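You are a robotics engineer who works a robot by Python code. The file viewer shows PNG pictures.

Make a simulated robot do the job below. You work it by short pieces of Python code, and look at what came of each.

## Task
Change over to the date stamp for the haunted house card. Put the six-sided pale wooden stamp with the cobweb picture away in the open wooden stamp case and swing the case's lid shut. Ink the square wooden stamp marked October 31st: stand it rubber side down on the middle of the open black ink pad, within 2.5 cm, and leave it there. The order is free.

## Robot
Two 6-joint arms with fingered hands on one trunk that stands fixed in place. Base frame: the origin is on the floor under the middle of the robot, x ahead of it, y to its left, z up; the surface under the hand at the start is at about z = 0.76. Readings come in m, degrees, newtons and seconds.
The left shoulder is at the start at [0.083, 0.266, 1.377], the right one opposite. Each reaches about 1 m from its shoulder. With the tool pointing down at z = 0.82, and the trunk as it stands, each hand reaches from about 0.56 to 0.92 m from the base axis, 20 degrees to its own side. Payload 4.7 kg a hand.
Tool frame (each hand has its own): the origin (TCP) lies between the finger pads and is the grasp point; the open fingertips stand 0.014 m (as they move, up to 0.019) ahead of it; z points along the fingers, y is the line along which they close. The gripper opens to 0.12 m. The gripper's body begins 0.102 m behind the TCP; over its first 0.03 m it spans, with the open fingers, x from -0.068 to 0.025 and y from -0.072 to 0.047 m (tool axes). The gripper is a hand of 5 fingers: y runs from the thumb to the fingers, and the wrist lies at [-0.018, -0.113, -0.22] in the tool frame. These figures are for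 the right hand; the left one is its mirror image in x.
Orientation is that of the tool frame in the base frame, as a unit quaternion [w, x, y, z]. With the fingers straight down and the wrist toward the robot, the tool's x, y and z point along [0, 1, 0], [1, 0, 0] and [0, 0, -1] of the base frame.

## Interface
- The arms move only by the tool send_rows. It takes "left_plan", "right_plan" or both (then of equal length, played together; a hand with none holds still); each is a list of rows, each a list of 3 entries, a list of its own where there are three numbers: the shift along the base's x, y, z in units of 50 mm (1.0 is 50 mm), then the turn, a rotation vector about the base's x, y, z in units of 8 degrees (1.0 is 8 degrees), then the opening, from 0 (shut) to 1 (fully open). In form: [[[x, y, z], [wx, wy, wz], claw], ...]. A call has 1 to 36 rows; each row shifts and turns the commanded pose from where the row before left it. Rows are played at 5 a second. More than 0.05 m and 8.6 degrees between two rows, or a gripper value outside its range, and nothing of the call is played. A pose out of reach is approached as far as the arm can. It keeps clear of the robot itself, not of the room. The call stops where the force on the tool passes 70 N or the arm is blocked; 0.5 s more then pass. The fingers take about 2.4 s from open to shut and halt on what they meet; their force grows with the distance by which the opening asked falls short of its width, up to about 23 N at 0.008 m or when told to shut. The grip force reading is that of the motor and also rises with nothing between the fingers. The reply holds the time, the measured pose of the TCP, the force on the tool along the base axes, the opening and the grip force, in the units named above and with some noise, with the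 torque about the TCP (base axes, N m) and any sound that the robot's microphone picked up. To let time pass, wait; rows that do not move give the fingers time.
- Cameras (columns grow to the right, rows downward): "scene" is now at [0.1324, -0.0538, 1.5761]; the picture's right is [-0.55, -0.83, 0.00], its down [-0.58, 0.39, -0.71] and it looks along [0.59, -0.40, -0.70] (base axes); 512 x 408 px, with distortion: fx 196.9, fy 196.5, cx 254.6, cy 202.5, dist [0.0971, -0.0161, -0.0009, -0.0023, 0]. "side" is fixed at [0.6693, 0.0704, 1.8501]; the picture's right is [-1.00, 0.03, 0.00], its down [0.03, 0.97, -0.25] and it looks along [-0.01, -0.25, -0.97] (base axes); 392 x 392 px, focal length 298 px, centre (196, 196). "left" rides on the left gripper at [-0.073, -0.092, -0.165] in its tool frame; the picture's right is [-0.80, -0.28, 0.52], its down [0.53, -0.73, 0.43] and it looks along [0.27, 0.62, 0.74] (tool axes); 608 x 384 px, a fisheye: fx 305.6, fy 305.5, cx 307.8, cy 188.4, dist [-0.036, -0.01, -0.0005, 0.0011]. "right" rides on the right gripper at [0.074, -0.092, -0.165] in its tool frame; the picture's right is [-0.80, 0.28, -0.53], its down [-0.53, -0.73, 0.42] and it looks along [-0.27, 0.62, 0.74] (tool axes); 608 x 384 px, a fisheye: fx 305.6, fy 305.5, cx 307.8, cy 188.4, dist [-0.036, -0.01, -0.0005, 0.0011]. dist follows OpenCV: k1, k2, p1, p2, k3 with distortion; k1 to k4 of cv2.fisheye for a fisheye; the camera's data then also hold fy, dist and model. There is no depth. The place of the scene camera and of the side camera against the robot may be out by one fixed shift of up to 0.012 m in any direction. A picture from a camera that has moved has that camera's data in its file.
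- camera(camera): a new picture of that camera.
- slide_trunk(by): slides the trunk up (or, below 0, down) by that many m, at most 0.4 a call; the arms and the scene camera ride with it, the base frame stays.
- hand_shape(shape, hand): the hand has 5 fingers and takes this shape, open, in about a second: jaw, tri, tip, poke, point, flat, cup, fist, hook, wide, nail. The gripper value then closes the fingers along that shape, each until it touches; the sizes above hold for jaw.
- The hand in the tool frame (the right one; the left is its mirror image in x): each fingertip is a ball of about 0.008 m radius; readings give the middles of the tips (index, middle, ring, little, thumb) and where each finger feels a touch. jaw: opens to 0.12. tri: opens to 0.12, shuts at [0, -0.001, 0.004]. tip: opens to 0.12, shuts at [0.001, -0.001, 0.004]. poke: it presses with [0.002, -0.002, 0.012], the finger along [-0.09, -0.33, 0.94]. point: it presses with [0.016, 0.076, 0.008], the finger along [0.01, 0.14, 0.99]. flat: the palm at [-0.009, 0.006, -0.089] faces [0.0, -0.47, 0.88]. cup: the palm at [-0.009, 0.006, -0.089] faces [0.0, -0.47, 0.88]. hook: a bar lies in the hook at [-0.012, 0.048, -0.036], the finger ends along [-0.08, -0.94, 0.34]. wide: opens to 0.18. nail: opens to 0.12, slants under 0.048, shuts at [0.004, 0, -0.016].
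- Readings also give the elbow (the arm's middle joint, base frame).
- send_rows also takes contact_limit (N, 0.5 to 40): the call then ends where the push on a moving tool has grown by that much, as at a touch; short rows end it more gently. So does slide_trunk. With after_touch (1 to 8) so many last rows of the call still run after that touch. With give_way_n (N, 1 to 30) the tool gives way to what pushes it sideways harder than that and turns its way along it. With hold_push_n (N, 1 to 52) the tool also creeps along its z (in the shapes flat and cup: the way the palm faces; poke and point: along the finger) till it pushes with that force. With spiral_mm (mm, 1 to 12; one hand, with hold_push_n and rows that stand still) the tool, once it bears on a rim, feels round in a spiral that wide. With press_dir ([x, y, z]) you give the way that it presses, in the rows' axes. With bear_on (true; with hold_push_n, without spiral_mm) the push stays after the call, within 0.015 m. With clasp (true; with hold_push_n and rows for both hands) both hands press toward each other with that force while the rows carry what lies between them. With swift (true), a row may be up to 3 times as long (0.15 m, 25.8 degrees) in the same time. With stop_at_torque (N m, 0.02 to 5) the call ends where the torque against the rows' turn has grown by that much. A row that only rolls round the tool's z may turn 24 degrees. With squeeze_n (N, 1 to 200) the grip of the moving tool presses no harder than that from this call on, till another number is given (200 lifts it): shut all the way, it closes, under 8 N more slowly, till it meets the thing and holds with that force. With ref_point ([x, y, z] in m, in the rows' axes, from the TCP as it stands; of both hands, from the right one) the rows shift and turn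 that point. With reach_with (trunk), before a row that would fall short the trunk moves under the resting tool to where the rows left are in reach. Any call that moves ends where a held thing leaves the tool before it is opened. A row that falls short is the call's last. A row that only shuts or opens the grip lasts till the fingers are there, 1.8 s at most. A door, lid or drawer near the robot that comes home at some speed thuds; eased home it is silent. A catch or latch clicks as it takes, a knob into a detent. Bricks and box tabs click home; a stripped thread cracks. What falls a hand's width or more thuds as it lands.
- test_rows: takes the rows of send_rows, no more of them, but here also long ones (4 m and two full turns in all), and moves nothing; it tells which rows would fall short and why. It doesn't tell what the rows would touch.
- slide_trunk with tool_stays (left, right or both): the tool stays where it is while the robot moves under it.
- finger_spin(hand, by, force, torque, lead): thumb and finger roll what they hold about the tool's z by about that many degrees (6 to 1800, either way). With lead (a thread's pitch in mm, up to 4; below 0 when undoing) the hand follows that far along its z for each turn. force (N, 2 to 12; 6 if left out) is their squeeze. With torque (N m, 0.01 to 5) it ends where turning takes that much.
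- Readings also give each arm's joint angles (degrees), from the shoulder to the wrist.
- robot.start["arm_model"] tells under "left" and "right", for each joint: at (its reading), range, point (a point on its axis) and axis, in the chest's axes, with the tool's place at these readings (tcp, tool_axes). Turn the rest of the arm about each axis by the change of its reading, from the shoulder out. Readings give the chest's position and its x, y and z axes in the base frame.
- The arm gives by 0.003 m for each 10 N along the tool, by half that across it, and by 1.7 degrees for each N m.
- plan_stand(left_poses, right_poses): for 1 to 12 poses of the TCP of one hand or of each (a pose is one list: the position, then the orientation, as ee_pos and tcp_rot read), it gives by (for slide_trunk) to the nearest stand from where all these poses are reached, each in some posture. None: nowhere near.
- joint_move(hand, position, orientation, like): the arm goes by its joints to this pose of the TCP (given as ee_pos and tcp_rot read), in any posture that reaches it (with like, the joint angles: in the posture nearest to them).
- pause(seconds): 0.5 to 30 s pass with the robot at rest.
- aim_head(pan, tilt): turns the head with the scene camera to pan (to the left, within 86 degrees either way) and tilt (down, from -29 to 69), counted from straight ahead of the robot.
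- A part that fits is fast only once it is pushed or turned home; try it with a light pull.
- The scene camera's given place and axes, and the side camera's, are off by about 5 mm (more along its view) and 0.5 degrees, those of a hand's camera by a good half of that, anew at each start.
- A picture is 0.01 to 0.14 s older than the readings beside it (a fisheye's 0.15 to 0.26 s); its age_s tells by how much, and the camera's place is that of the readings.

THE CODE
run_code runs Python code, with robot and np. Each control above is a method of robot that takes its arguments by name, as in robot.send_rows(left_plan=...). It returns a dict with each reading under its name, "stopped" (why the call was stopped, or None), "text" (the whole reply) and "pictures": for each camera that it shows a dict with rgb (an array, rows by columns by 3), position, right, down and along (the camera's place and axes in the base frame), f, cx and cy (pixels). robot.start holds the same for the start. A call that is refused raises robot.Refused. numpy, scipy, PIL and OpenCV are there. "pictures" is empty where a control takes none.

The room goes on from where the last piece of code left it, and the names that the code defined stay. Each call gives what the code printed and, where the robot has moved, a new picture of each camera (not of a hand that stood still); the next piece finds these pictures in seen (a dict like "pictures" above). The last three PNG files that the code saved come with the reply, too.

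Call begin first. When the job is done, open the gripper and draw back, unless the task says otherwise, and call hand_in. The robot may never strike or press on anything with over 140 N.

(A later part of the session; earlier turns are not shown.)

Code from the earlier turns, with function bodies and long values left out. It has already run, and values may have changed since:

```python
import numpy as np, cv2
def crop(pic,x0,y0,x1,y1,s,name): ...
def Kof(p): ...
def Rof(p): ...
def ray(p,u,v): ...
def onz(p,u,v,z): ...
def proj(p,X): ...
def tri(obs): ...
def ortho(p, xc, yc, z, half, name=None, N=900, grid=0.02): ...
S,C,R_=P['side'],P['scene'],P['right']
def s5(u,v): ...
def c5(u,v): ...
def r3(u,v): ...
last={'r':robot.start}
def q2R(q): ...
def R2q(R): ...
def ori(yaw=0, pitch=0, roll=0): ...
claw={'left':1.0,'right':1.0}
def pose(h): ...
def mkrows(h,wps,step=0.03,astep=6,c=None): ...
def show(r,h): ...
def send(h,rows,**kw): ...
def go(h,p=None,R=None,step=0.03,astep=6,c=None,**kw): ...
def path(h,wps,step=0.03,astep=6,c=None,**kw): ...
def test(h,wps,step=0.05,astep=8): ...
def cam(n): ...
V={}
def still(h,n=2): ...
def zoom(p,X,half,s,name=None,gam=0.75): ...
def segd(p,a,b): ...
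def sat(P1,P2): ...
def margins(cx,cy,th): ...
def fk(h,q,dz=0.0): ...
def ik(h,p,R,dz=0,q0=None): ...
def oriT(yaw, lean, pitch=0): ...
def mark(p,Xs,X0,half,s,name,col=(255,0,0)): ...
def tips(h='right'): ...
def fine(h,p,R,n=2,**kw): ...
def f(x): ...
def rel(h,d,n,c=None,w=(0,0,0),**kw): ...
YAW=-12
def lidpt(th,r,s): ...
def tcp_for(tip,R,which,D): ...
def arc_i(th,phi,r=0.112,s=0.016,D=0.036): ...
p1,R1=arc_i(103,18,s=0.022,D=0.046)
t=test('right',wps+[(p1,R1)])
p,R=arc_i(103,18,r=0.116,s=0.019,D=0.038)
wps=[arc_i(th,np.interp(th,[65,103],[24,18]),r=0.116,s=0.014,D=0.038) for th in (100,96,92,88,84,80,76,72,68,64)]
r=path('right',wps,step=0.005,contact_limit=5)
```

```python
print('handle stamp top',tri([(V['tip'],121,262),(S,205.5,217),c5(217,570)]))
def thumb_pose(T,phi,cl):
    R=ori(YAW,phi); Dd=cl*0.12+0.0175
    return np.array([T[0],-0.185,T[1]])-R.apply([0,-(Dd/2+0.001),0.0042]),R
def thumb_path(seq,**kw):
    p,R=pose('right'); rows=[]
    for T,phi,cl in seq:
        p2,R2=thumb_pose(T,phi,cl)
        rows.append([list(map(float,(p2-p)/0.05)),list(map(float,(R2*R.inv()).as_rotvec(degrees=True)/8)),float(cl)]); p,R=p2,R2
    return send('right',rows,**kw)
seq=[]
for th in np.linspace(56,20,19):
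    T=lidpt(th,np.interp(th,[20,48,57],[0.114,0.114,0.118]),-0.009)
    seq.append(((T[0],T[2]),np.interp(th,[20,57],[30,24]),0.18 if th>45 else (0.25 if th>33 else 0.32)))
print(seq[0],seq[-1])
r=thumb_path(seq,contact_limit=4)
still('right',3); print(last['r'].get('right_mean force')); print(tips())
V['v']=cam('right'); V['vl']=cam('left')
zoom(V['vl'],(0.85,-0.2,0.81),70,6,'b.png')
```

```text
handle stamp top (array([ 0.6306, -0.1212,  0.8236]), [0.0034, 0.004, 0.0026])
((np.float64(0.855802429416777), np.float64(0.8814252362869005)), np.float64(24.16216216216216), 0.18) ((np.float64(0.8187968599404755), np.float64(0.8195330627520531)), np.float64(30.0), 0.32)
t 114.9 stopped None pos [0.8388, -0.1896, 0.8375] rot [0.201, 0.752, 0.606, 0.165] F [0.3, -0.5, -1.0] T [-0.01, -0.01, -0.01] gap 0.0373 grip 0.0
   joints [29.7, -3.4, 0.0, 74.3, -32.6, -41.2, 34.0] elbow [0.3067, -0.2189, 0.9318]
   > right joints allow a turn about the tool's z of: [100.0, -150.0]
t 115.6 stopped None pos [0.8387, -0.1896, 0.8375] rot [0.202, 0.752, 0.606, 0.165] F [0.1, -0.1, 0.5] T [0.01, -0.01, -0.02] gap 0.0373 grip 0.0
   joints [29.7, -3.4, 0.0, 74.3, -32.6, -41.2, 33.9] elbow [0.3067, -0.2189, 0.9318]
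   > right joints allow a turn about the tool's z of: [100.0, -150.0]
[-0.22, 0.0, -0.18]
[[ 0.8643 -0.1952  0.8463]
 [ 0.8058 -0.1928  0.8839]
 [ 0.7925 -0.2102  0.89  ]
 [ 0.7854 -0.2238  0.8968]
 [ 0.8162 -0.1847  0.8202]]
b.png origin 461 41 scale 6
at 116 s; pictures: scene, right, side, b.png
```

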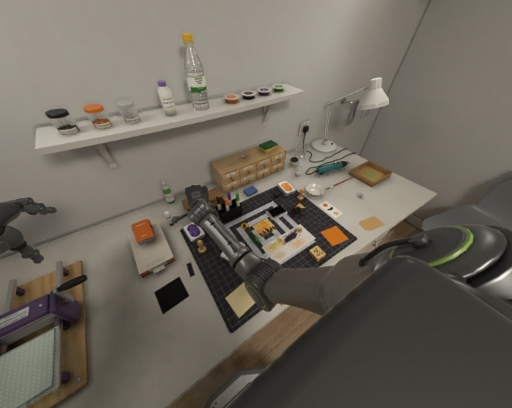

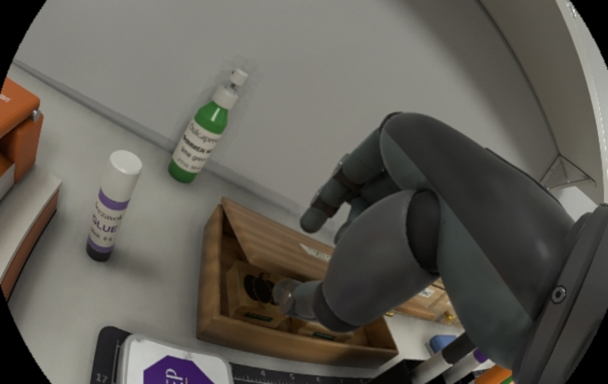

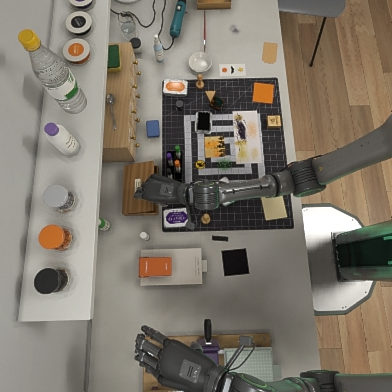

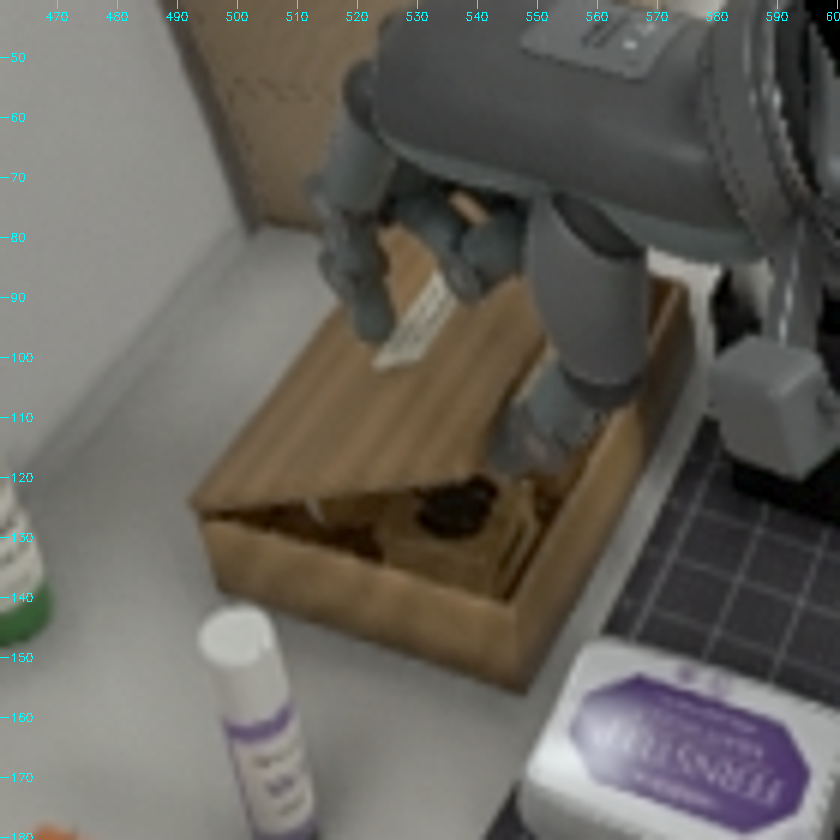

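```python
def ony(p,u,v,y):
    o,d=ray(p,u,v); return o+d*(y-o[1])/d[1]
print('lid corner',ony(V['v'],222,200,-0.148))
Ts=[(0.8155,0.817),(0.8135,0.814),(0.812,0.811),(0.810,0.808),(0.808,0.805),(0.806,0.803),(0.804,0.801),(0.802,0.799)]
r=thumb_path([(T,30,0.32) for T in Ts],contact_limit=3)
still('right',3); print(last['r'].get('right_mean force')); print(tips())
V['w']=cam('right'); V['wl']=cam('left')
zoom(V['w'],(0.81,-0.18,0.795),80,5,'a.png')
zoom(V['wl'],(0.85,-0.2,0.81),70,6,'b.png')
```

```text
lid corner [ 0.9246 -0.148   0.7972]
t 117.9 stopped None pos [0.8264, -0.1902, 0.8194] rot [0.201, 0.749, 0.609, 0.165] F [0.7, 0.2, 1.4] T [0.03, 0.03, -0.02] gap 0.0378 grip 0.0
   joints [27.4, -3.9, 0.0, 74.6, -33.2, -39.1, 33.9] elbow [0.2919, -0.2176, 0.9276]
   > right_touch: [-, -, -, -, [0.0046, -0.0304, 0.0108]]
   > right joints allow a turn about the tool's z of: [110.0, -150.0]
t 118.6 stopped None pos [0.8265, -0.1902, 0.8196] rot [0.201, 0.749, 0.609, 0.165] F [1.9, 0.1, 3.3] T [0.03, 0.01, -0.04] gap 0.0386 grip 0.0
   joints [27.5, -3.8, 0.0, 74.5, -33.2, -39.1, 33.9] elbow [0.2919, -0.2176, 0.9276]
   > right_touch: [-, -, -, -, [0.0032, -0.0294, 0.0111]]
   > right joints allow a turn about the tool's z of: [110.0, -150.0]
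[1.0, -0.4, 2.67]
[[ 0.8522 -0.1956  0.8284]
 [ 0.7937 -0.1936  0.8661]
 [ 0.7805 -0.2111  0.8722]
 [ 0.7736 -0.2248  0.879 ]
 [ 0.8051 -0.1862  0.8036]]
a.png origin 195 208 scale 5
b.png origin 461 41 scale 6
at 119 s; pictures: scene, right, side, a.png, b.png
```

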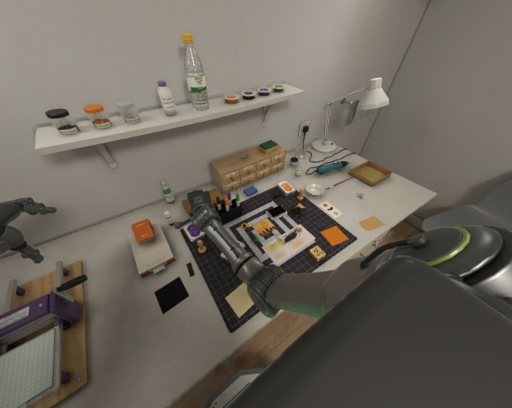

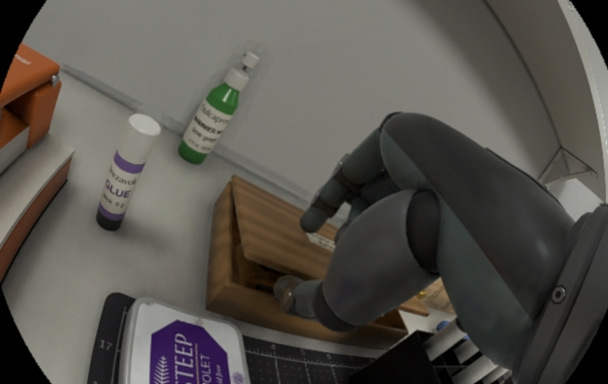

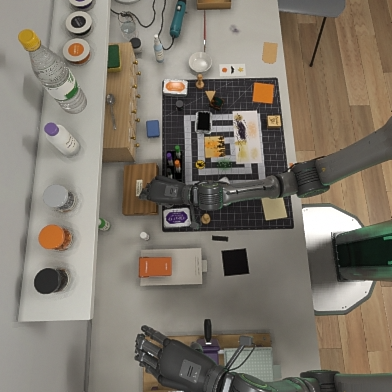

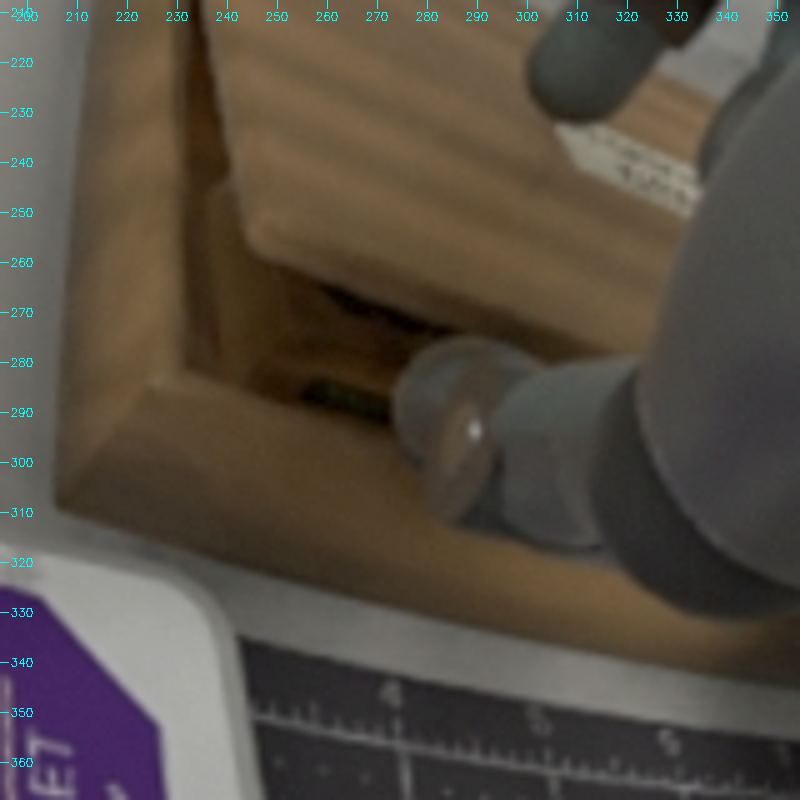

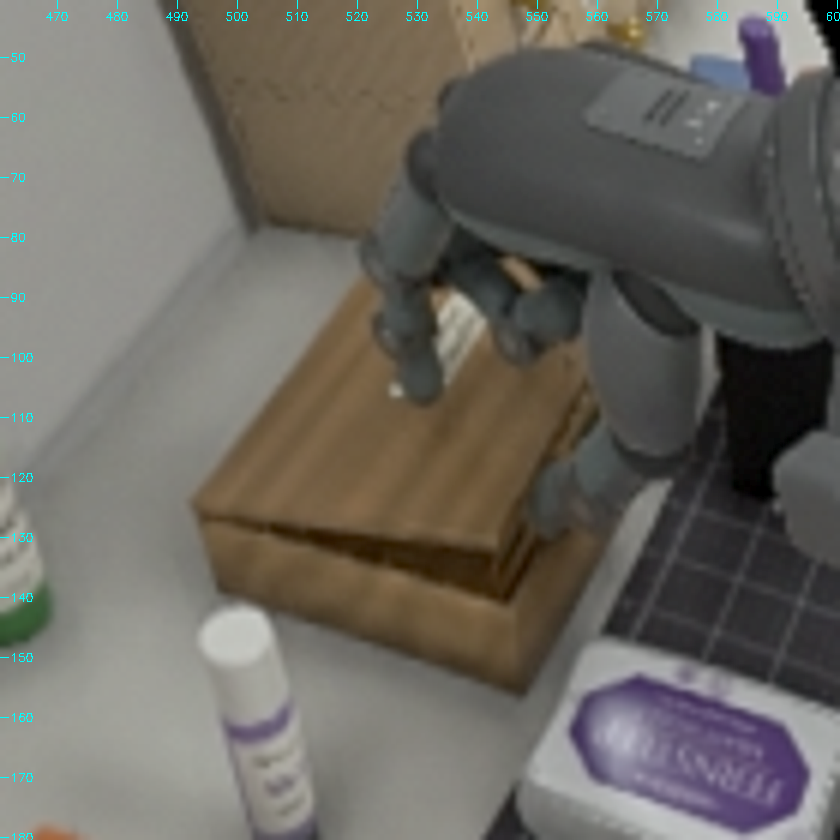

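```python
T0=tips()[4][[0,2]]
Ts=[(0.804,0.8046),(0.8025,0.8046),(0.801,0.8044),(0.7997,0.804),(0.7985,0.8034),(0.7973,0.8026),(0.7962,0.8016),(0.7952,0.8004),(0.7944,0.799),(0.7936,0.7975),(0.793,0.796),(0.792,0.795),(0.790,0.7945),(0.788,0.7945)]
rows=[];t0=T0
for T in Ts:
    d=np.array(T)-t0; t0=np.array(T); rows.append([[float(d[0]/0.05),0,float(d[1]/0.05)],[0,0,0],0.32])
r=send('right',rows,contact_limit=4); print(r['text'][-400:])
still('right',3); print(last['r'].get('right_mean force')); print(tips())
V['x']=cam('right'); V['xl']=cam('left')
zoom(V['x'],(0.81,-0.18,0.795),80,5,'a.png')
zoom(V['xl'],(0.85,-0.2,0.81),70,6,'b.png')
```

```text
t 122.0 stopped None pos [0.8085, -0.1919, 0.8087] rot [0.201, 0.749, 0.609, 0.165] F [0.0, -0.8, -0.3] T [0.02, 0.02, -0.04] gap 0.039 grip 0.1
   joints [24.7, -4.8, 0.0, 77.2, -33.5, -38.7, 32.9] elbow [0.273, -0.2156, 0.914]
   > right joints allow a turn about the tool's z of: [130.0, -170.0]
   > heard: thud
 [0.0003, -0.0288, 0.0037]]
right_joint angles: [24.7, -4.8, 0.0, 77.2, -33.5, -38.7, 32.9]
right_elbow: [0.273, -0.2156, 0.914]
right joints allow a turn about the tool's z of: [130.0, -170.0]
trunk travel left (down, up): [-0.772, 0.168]
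chest position: [0.0056, 0.0008, 1.2938]
chest axes: [[1.0, 0.0, -0.0044], [0.0, 1.0, -0.0006], [0.0044, 0.0006, 1.0]]
head pan, tilt: [-33.6, 44.3]
heard: thud
t 122.7 stopped None pos [0.8083, -0.1918, 0.8088] rot [0.201, 0.749, 0.609, 0.164] F [0.4, 0.1, 0.3] T [-0.01, 0.03, 0.06] gap 0.039 grip 0.0
   joints [24.6, -4.8, 0.0, 77.2, -33.5, -38.7, 32.9] elbow [0.273, -0.2156, 0.914]
   > right joints allow a turn about the tool's z of: [130.0, -170.0]
[0.27, -0.19, 0.21]
[[ 0.834  -0.1972  0.8175]
 [ 0.7756 -0.1951  0.8553]
 [ 0.7624 -0.2126  0.8615]
 [ 0.7555 -0.2263  0.8683]
 [ 0.7858 -0.1868  0.7912]]
a.png origin 199 177 scale 5
b.png origin 461 41 scale 6
at 123 s; pictures: scene, right, side, a.png, b.png
```

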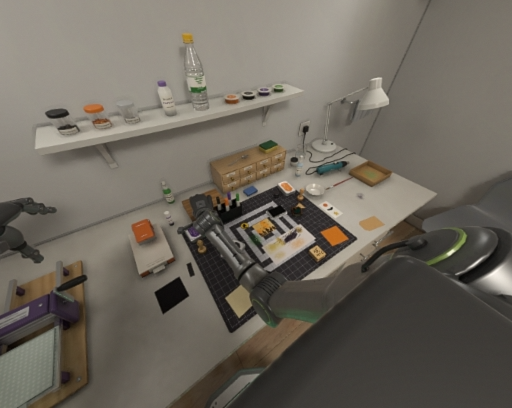

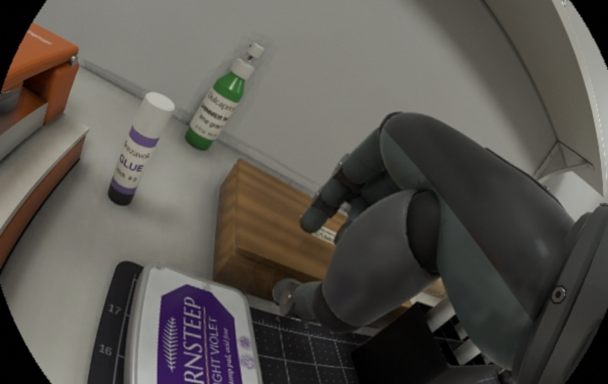

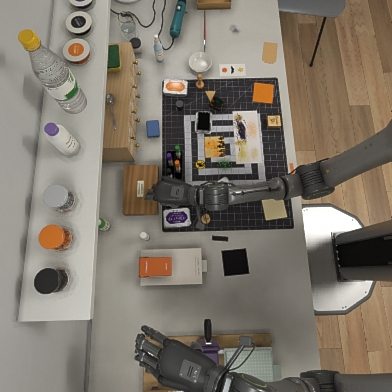

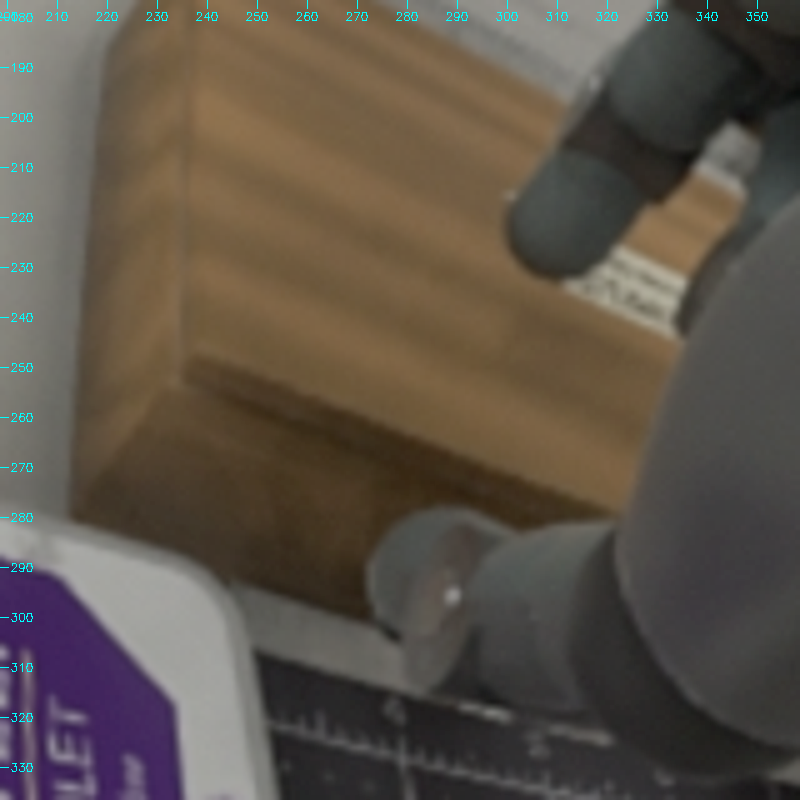

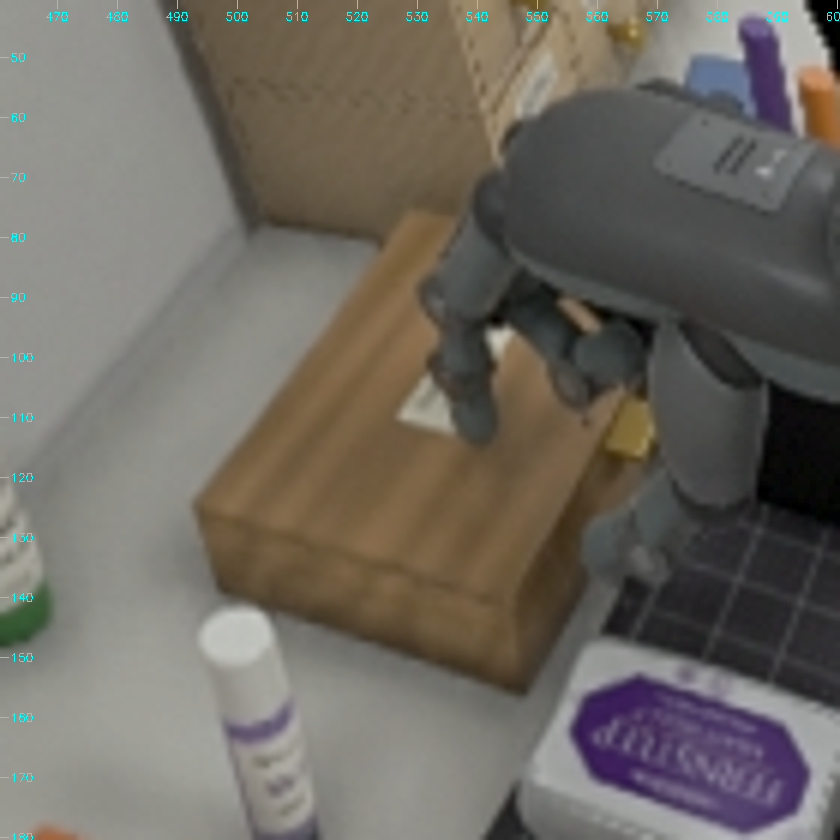

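```python
r=rel('right',(-0.003,0.004,0.03),3,contact_limit=4)
r=go('right',(0.79,-0.19,0.96),ori(-12,22),step=0.02)
still('right')
V['y']=cam('right')
zoom(V['y'],(0.86,-0.24,0.795),100,4,'c.png')
r=robot.slide_trunk(by=0.08,tool_stays='both'); last['r']=r; print(r['chest position'],r['stopped'])
claw['right']=0.75
wps=[((0.70,-0.42,0.98),ori(0,5)),((0.64,-0.56,0.90),ori(0))]
t=test('right',wps)
if 'every row is in reach' in t['text']:
    path('right',wps,step=0.025); still('right',3)
    V['p1']=cam('right')
    go('right',(0.56,-0.50,0.88),ori(0),step=0.025); still('right',3)
    V['p2']=cam('right')
    z1=zoom(V['p1'],(0.625,-0.515,0.78),70,6,'a.png'); z2=zoom(V['p2'],(0.625,-0.515,0.78),70,6,'b.png')
```

```text
t 124.4 stopped None pos [0.8057, -0.1866, 0.8383] rot [0.201, 0.749, 0.609, 0.165] F [-0.5, 0.5, 0.4] T [-0.02, 0.02, 0.03] gap 0.039 grip 0.0
   joints [24.9, -5.4, 0.0, 82.0, -31.2, -43.1, 29.0] elbow [0.2752, -0.2106, 0.9184]
   > right joints allow a turn about the tool's z of: [130.0, -200.0]
t 126.2 stopped None pos [0.7898, -0.1906, 0.96] rot [0.15, 0.763, 0.617, 0.122] F [-0.4, 0.0, 1.0] T [0.05, 0.05, -0.01] gap 0.0388 grip 0.2
   joints [32.6, -2.9, 0.0, 97.3, -20.4, -72.1, 18.7] elbow [0.3269, -0.2193, 0.9461]
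   > right joints allow a turn about the tool's z of: [100.0, -170.0]
t 126.8 stopped None pos [0.7899, -0.1908, 0.9602] rot [0.15, 0.763, 0.617, 0.122] F [0.6, 0.6, -0.5] T [0.0, 0.03, -0.02] gap 0.0388 grip 0.1
   joints [32.7, -2.8, 0.0, 97.3, -20.4, -72.1, 18.7] elbow [0.3269, -0.2193, 0.9461]
   > right joints allow a turn about the tool's z of: [100.0, -170.0]
c.png origin 151 194 scale 4
[0.0063, -0.0002, 1.3738] None
every row is in reach
right fingertips at the last pose, as now bent (base frame): [[0.666, -0.56, 0.896], [0.635, -0.57, 0.957], [0.63, -0.59, 0.967], [0.63, -0.603, 0.975], [0.61, -0.56, 0.897]]
t 132.6 stopped None pos [0.6394, -0.563, 0.9012] rot [-0.001, 0.708, 0.706, 0.002] F [-0.6, 0.5, -0.3] T [-0.01, -0.01, -0.05] gap 0.0913 grip 0.1
   joints [13.5, 45.1, 0.0, 86.0, 44.1, -62.7, 1.6] elbow [0.1954, -0.5639, 1.0883]
   > right joints allow a turn about the tool's z of: [120.0, -90.0]
t 134.0 stopped None pos [0.6396, -0.5612, 0.9012] rot [-0.001, 0.709, 0.705, 0.002] F [-0.6, 0.7, -0.1] T [0.01, -0.03, 0.01] gap 0.0913 grip 0.1
   joints [13.6, 44.9, 0.0, 86.1, 43.8, -62.9, 1.7] elbow [0.1955, -0.5628, 1.0888]
   > right joints allow a turn about the tool's z of: [120.0, -90.0]
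t 135.7 stopped None pos [0.5584, -0.4999, 0.8796] rot [0.002, 0.705, 0.709, -0.002] F [0.0, -0.4, -0.8] T [0.03, 0.0, 0.03] gap 0.0913 grip 0.0
   joints [2.3, 41.7, 0.0, 103.7, 36.2, -65.6, 10.4] elbow [0.1206, -0.5498, 1.0555]
   > right joints allow a turn about the tool's z of: [90.0, -110.0]
t 136.4 stopped None pos [0.5592, -0.4996, 0.8796] rot [0.002, 0.705, 0.709, -0.002] F [-0.1, 0.1, -0.5] T [-0.02, -0.02, -0.01] gap 0.0913 grip 0.0
   joints [2.4, 41.7, 0.0, 103.6, 36.2, -65.8, 10.4] elbow [0.1201, -0.5502, 1.0574]
   > right joints allow a turn about the tool's z of: [90.0, -110.0]
a.png origin 124 201 scale 6
b.png origin 213 160 scale 6
at 136 s; pictures: scene, right, side, c.png, a.png, b.png
```

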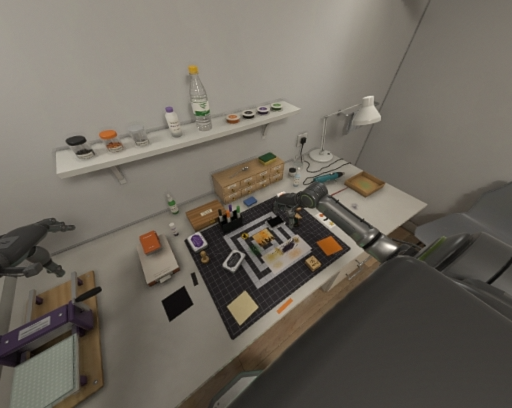

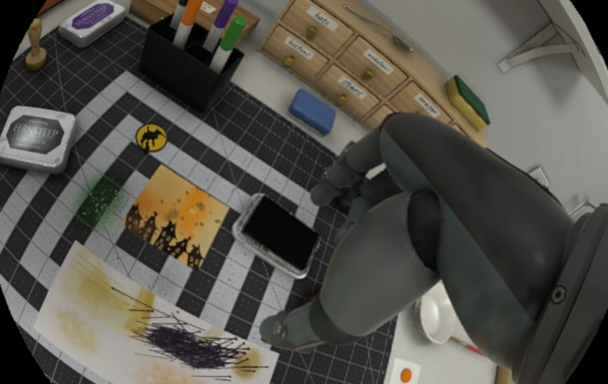

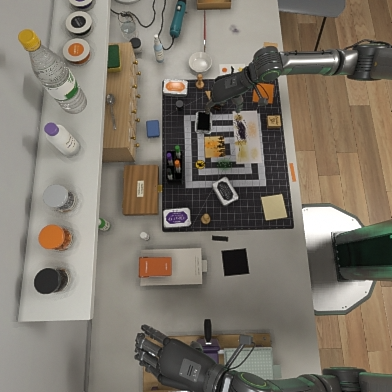

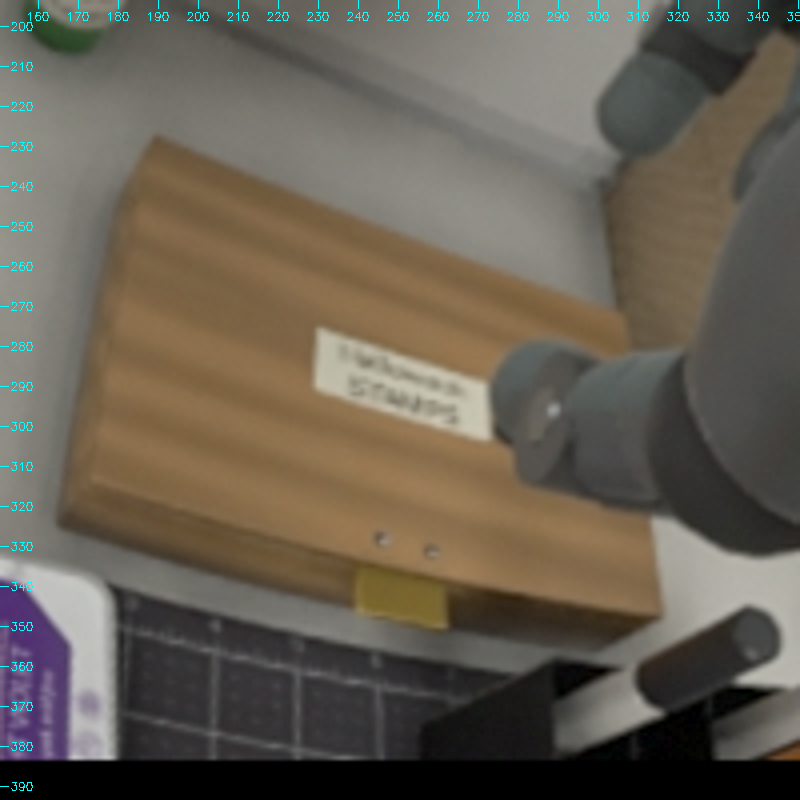

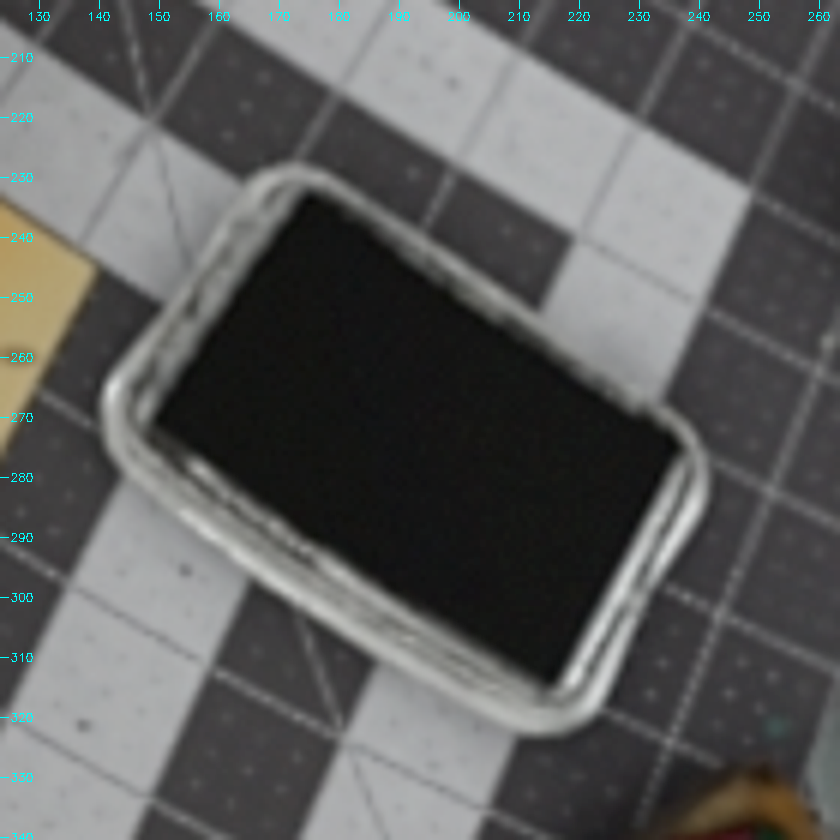

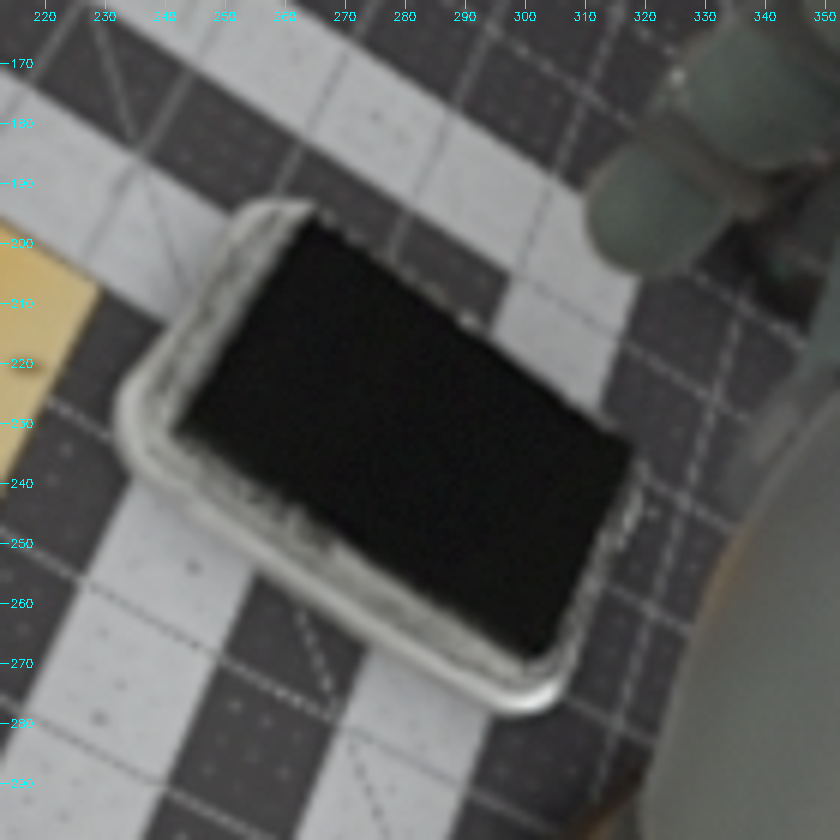

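```python
PD=[]
for a,b in (((311,190),(317,211)),((684,447),(637,451)),((555,694),(535,669)),((145,425),(168,432))):
    X,e=tri([z1(*a),z2(*b)]); PD.append(X); print(X,e)
PD=np.array(PD); print(PD.mean(0))
wps=[((0.42,-0.57,0.89),ori(0))]
test('right',wps+[((0.35,-0.505,0.89),ori(0)),((0.35,-0.505,0.78),ori(0))])
path('right',wps,step=0.025); still('right',3)
V['d1']=cam('right')
go('right',(0.35,-0.52,0.87),ori(0),step=0.025); still('right',3)
V['d2']=cam('right')
y1=zoom(V['d1'],(0.35,-0.505,0.785),55,8,'a.png'); y2=zoom(V['d2'],(0.35,-0.505,0.785),55,8,'b.png')
```

```text
[ 0.6483 -0.481   0.7827] [0.0003, 0.0003]
[ 0.6426 -0.5554  0.781 ] [0.0001, 0.0001]
[ 0.5955 -0.5528  0.7751] [0.0002, 0.0002]
[ 0.6015 -0.476   0.7724] [0.0004, 0.0004]
[ 0.6219 -0.5163  0.7778]
every row is in reach
right fingertips at the last pose, as now bent (base frame): [[0.404, -0.505, 0.775], [0.346, -0.515, 0.836], [0.341, -0.535, 0.846], [0.341, -0.548, 0.854], [0.296, -0.505, 0.776]]
t 138.4 stopped None pos [0.4205, -0.5699, 0.8925] rot [-0.003, 0.706, 0.708, 0.002] F [0.6, 0.0, 0.6] T [0.02, 0.03, 0.03] gap 0.0913 grip 0.0
   joints [-20.3, 61.0, 0.0, 112.4, 46.5, -46.2, 18.5] elbow [-0.012, -0.6402, 1.1765]
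   > right joints allow a turn about the tool's z of: [90.0, -120.0]
t 139.1 stopped None pos [0.4204, -0.57, 0.8925] rot [-0.002, 0.706, 0.708, 0.0] F [0.4, 0.2, 0.5] T [-0.01, -0.01, 0.04] gap 0.0913 grip 0.1
   joints [-20.2, 61.0, 0.0, 112.4, 46.5, -46.3, 18.5] elbow [-0.0123, -0.6379, 1.1776]
   > right joints allow a turn about the tool's z of: [90.0, -120.0]
t 140.5 stopped None pos [0.3501, -0.5195, 0.8673] rot [0.001, 0.708, 0.706, 0.003] F [-0.3, -0.5, 0.6] T [0.01, -0.02, 0.01] gap 0.0913 grip 0.0
   joints [-29.5, 55.2, 0.0, 121.8, 34.2, -46.1, 24.4] elbow [-0.0819, -0.6087, 1.1589]
   > right joints allow a turn about the tool's z of: [90.0, -130.0]
t 141.2 stopped None pos [0.3502, -0.5196, 0.8674] rot [0.0, 0.708, 0.706, 0.002] F [0.5, -0.2, 0.3] T [0.0, 0.0, 0.0] gap 0.0913 grip 0.1
   joints [-29.5, 55.3, 0.0, 121.8, 34.3, -46.2, 24.4] elbow [-0.0781, -0.6113, 1.1608]
   > right joints allow a turn about the tool's z of: [90.0, -130.0]
a.png origin 99 256 scale 8
b.png origin 186 213 scale 8
at 141 s; pictures: scene, right, side, a.png, b.png
```

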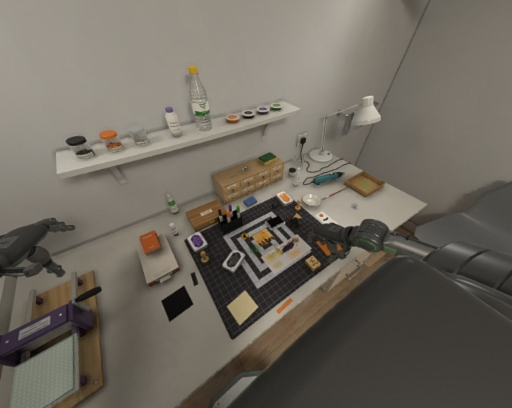

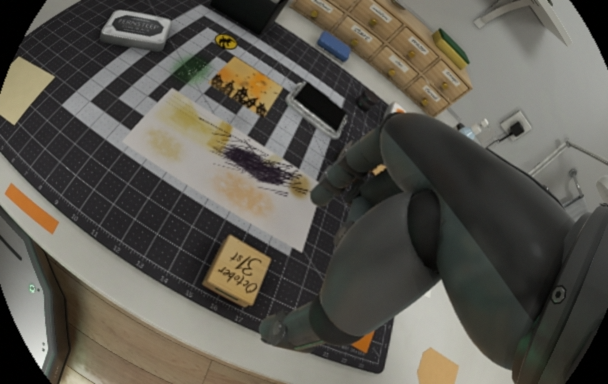

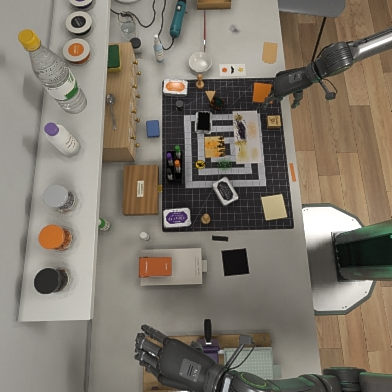

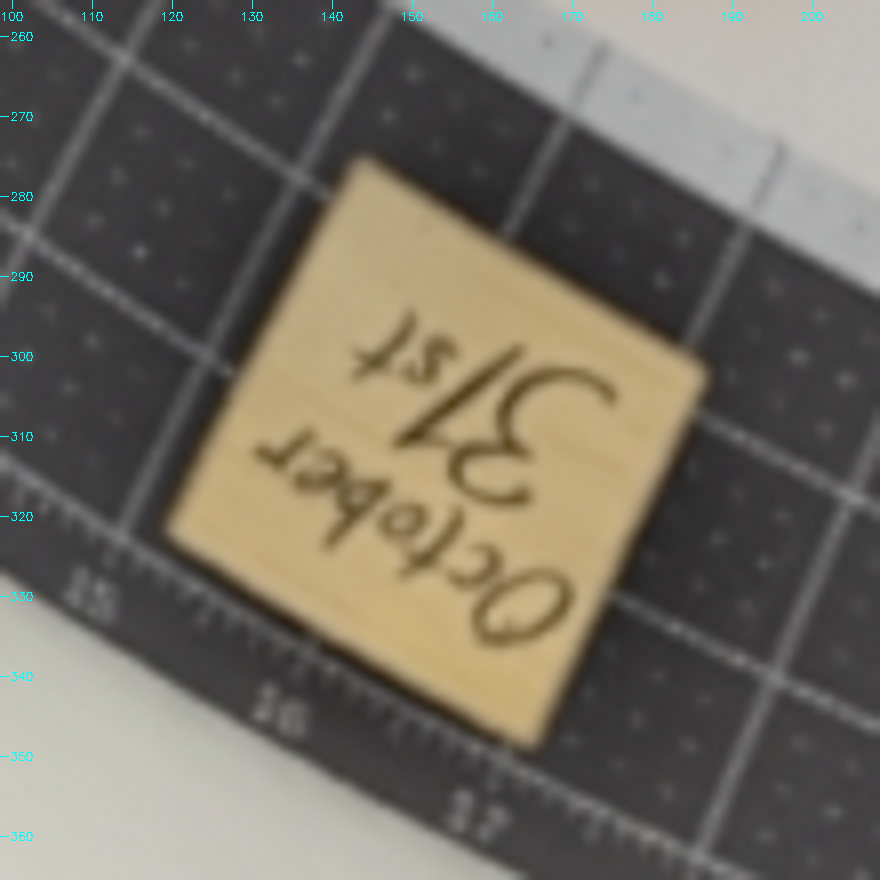

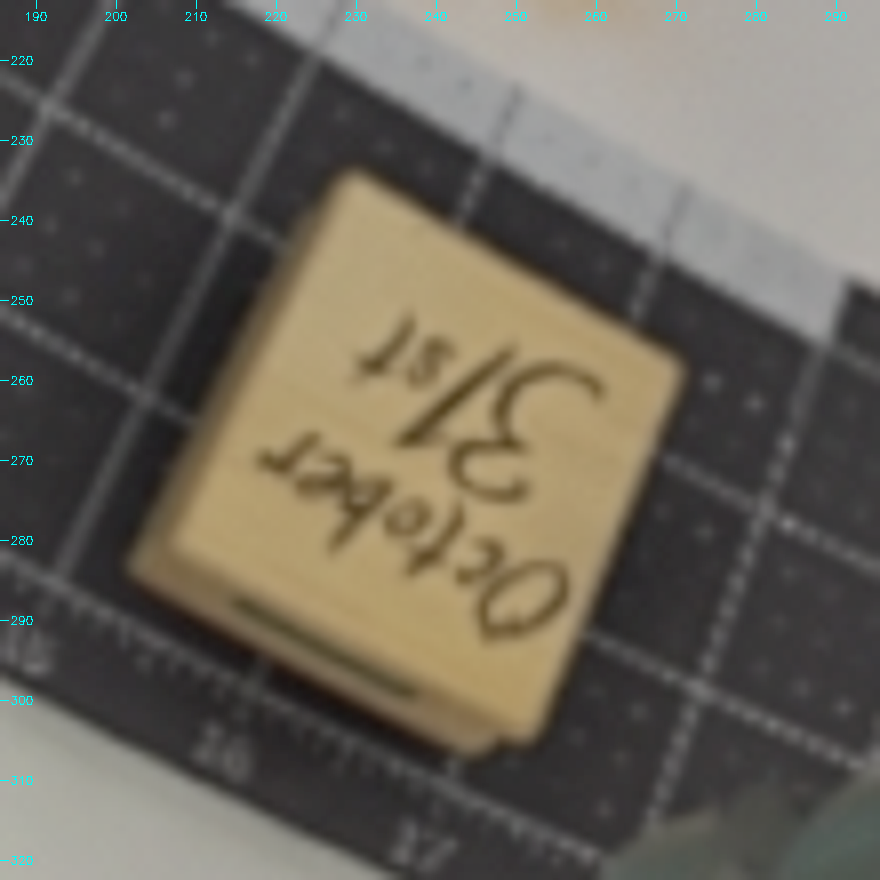

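```python
DS=[]
for a,b in (((359,151),(349,165)),((712,371),(689,364)),((534,753),(527,745)),((163,532),(168,545))):
    X,e=tri([y1(*a),y2(*b)]); DS.append(X); print(X,e)
DS=np.array(DS); print(DS.mean(0))
for i in range(4):
    d=DS[(i+1)%4]-DS[i]; print(np.linalg.norm(d),np.degrees(np.arctan2(d[1],d[0])))
print('mat',tri([y1(297,176),y2(232,216)]),tri([y1(777,678),y2(706,688)]))
ortho(V['d1'],0.35,-0.505,DS[:,2].mean(),0.05,'a.png',grid=0.01,N=700)
ortho(V['p1'],0.62,-0.515,0.781,0.06,'b.png',grid=0.01,N=700)
```

```text
[ 0.3742 -0.4824  0.7844] [0.0003, 0.0003]
[ 0.3731 -0.528   0.7857] [0.0005, 0.0005]
[ 0.3236 -0.5278  0.7825] [0.0006, 0.0006]
[ 0.3242 -0.4822  0.7864] [0.0003, 0.0003]
[ 0.3488 -0.5051  0.7847]
0.045620914743073844 -91.36335599415483
0.049601577268880266 179.7120865839635
0.045697039182697685 89.31673108786096
0.050082668447483 -0.2195500422501119
mat (array([ 0.3713, -0.4758,  0.7606]), [0.0004, 0.0004]) (array([ 0.3459, -0.5528,  0.7621]), [0.0004, 0.0004])
at 141 s; pictures: a.png, b.png
```

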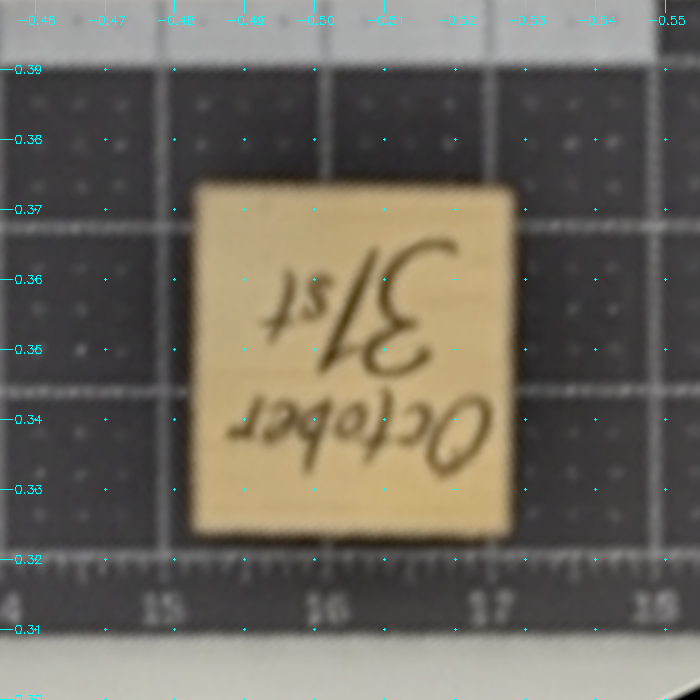

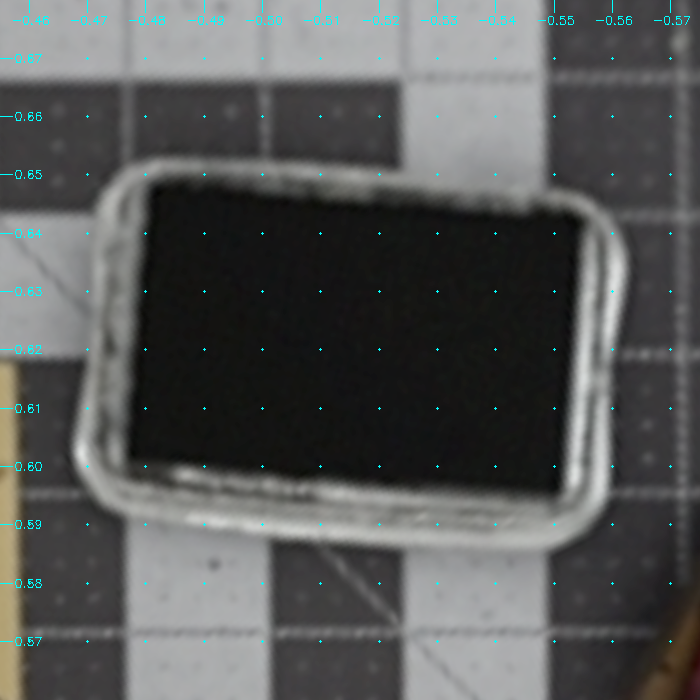

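```python
r=robot.hand_shape(shape='tri',hand='right'); last['r']=r; claw['right']=0.66
Rd=ori(-0.7)
go('right',(0.3494,-0.5051,0.815),Rd,step=0.02); still('right',3)
fine('right',np.array([0.3494,-0.5051,0.808]),Rd,n=1)
r=go('right',(0.3494,-0.5051,0.7805),Rd,step=0.006,contact_limit=4)
still('right'); print(tips())
V['d3']=cam('right')
y3=mark(V['d3'],np.vstack([tips()[[0,1,4]],DS]),DS.mean(0),90,5,'a.png')
```

```text
t 143.6 stopped None pos [0.3478, -0.5048, 0.8162] rot [0.0, 0.712, 0.702, -0.002] F [-0.2, -0.3, 0.5] T [-0.02, 0.0, 0.0] gap 0.0794 grip 0.1
   joints [-27.6, 44.9, 0.0, 117.0, 31.6, -47.4, 15.7] elbow [-0.0882, -0.5577, 1.101]
   > right joints allow a turn about the tool's z of: [100.0, -130.0]
t 144.3 stopped None pos [0.3477, -0.5047, 0.8164] rot [0.001, 0.712, 0.702, -0.002] F [0.0, -0.9, -1.1] T [-0.01, 0.01, -0.04] gap 0.0797 grip 0.1
   joints [-27.6, 44.9, 0.0, 117.1, 31.6, -47.4, 15.8] elbow [-0.0854, -0.5588, 1.101]
   > right joints allow a turn about the tool's z of: [100.0, -130.0]
t 145.0 stopped None pos [0.3502, -0.5068, 0.8077] rot [-0.001, 0.712, 0.702, 0.003] F [-0.2, -0.1, 0.7] T [0.0, -0.01, 0.01] gap 0.0797 grip 0.1
   joints [-27.1, 44.0, 0.0, 115.4, 32.4, -46.3, 14.2] elbow [-0.0828, -0.5551, 1.0952]
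   > right joints allow a turn about the tool's z of: [100.0, -130.0]
t 146.6 stopped None pos [0.3497, -0.5045, 0.7815] rot [-0.002, 0.712, 0.702, -0.002] F [0.3, 0.3, 0.7] T [-0.01, 0.01, 0.02] gap 0.0797 grip 0.0
   joints [-26.2, 40.2, 0.0, 111.7, 31.8, -45.3, 9.8] elbow [-0.0855, -0.5328, 1.0705]
   > right joints allow a turn about the tool's z of: [110.0, -130.0]
t 147.0 stopped None pos [0.3499, -0.5045, 0.7816] rot [-0.002, 0.712, 0.702, -0.002] F [0.3, 0.2, -0.3] T [-0.03, 0.0, -0.02] gap 0.0797 grip 0.0
   joints [-26.2, 40.2, 0.0, 111.7, 31.8, -45.3, 9.8] elbow [-0.0855, -0.5328, 1.0705]
   > right joints allow a turn about the tool's z of: [110.0, -130.0]
[[ 0.3969 -0.4947  0.7766]
 [ 0.3978 -0.516   0.7764]
 [ 0.342  -0.535   0.8472]
 [ 0.3411 -0.5464  0.8556]
 [ 0.3009 -0.5034  0.7778]]
a.png origin 219 161 scale 5
at 147 s; pictures: scene, right, side, a.png
```

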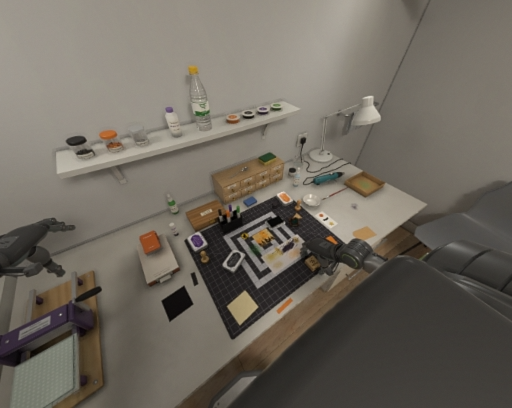

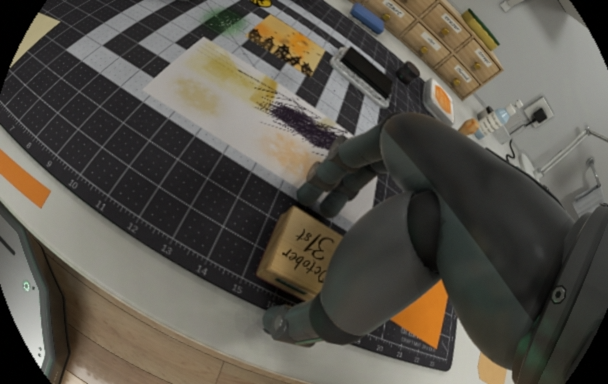

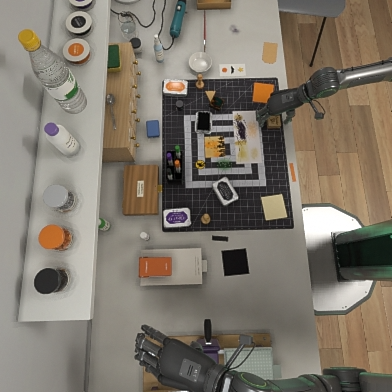

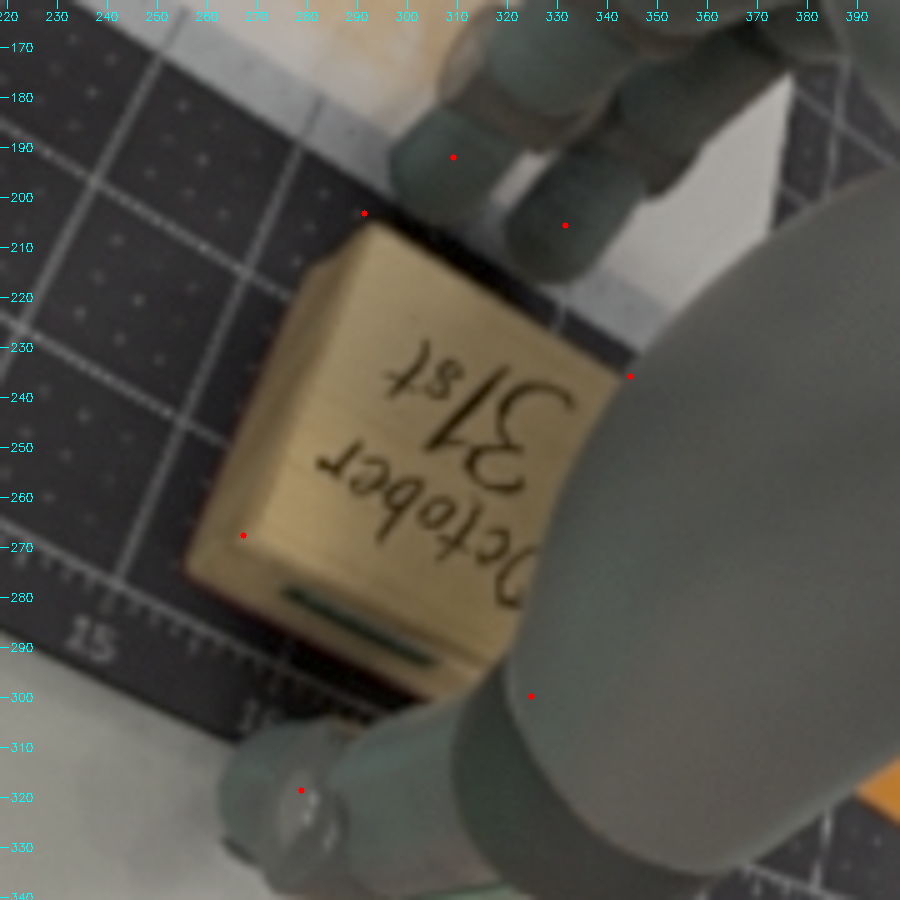

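```python
r=send('right',[[[0,0,0],[0,0,0],0.52],[[0,0,0],[0,0,0],0.0],[[0,0,0],[0,0,0],0.0],[[0,0,0],[0,0,0],0.0]],squeeze_n=9)
pg2,Rg2=pose('right')
V['d4']=cam('right')
if r['right_finger_gap']>0.035:
    r=rel('right',(0,0,0.03),4); r=rel('right',(0,0,0.05),3); still('right')
V['d5']=cam('right')
y4=zoom(V['d4'],DS.mean(0),70,6,'a.png')
p,R=pose('right'); y5=zoom(V['d5'],p+DS.mean(0)-pg2,70,6,'b.png')
```

```text
t 150.1 stopped None pos [0.3499, -0.5045, 0.7815] rot [-0.002, 0.712, 0.702, -0.002] F [-0.6, -0.4, -0.1] T [0.0, 0.0, 0.01] gap 0.0435 grip 9.5
   joints [-26.2, 40.2, 0.0, 111.7, 31.8, -45.3, 9.8] elbow [-0.0855, -0.5328, 1.0705]
   > right_touch: [[0.0104, 0.0231, 0.0046], [-0.0102, 0.0234, 0.0039], -, -, [0.0005, -0.0267, 0.0022]]
   > right joints allow a turn about the tool's z of: [110.0, -130.0]
t 151.4 stopped None pos [0.3513, -0.5036, 0.8108] rot [-0.002, 0.712, 0.702, -0.002] F [-0.1, 0.2, -0.3] T [0.02, 0.01, 0.0] gap 0.0435 grip 9.3
   joints [-27.1, 43.9, 0.0, 116.3, 31.6, -47.6, 14.8] elbow [-0.084, -0.5527, 1.0928]
   > right_touch: [[0.0122, 0.0235, 0.0046], [-0.0107, 0.0228, 0.0037], -, -, [-0.0003, -0.0263, 0.0021]]
   > right joints allow a turn about the tool's z of: [100.0, -130.0]
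t 152.4 stopped None pos [0.3503, -0.5042, 0.8604] rot [-0.002, 0.712, 0.702, -0.003] F [0.5, 0.8, -0.8] T [0.02, 0.02, -0.01] gap 0.0435 grip 9.2
   joints [-28.5, 51.6, 0.0, 123.2, 32.0, -50.0, 23.8] elbow [-0.0786, -0.5938, 1.1369]
   > right_touch: [[0.011, 0.0232, 0.0049], [-0.01, 0.0227, 0.0041], -, -, [0.0012, -0.0266, 0.0028]]
   > right joints allow a turn about the tool's z of: [90.0, -130.0]
t 152.9 stopped None pos [0.3501, -0.5042, 0.8603] rot [-0.002, 0.712, 0.702, -0.002] F [-0.2, -0.6, -0.6] T [0.02, 0.01, 0.0] gap 0.0435 grip 8.7
   joints [-28.5, 51.6, 0.0, 123.2, 32.1, -50.0, 23.7] elbow [-0.08, -0.5916, 1.1361]
   > right_touch: [[0.011, 0.023, 0.0043], [-0.0103, 0.0229, 0.0039], -, -, [0.0012, -0.026, 0.0026]]
   > right joints allow a turn about the tool's z of: [90.0, -130.0]
a.png origin 239 181 scale 6
b.png origin 236 181 scale 6
at 153 s; pictures: scene, right, side, a.png, b.png
```

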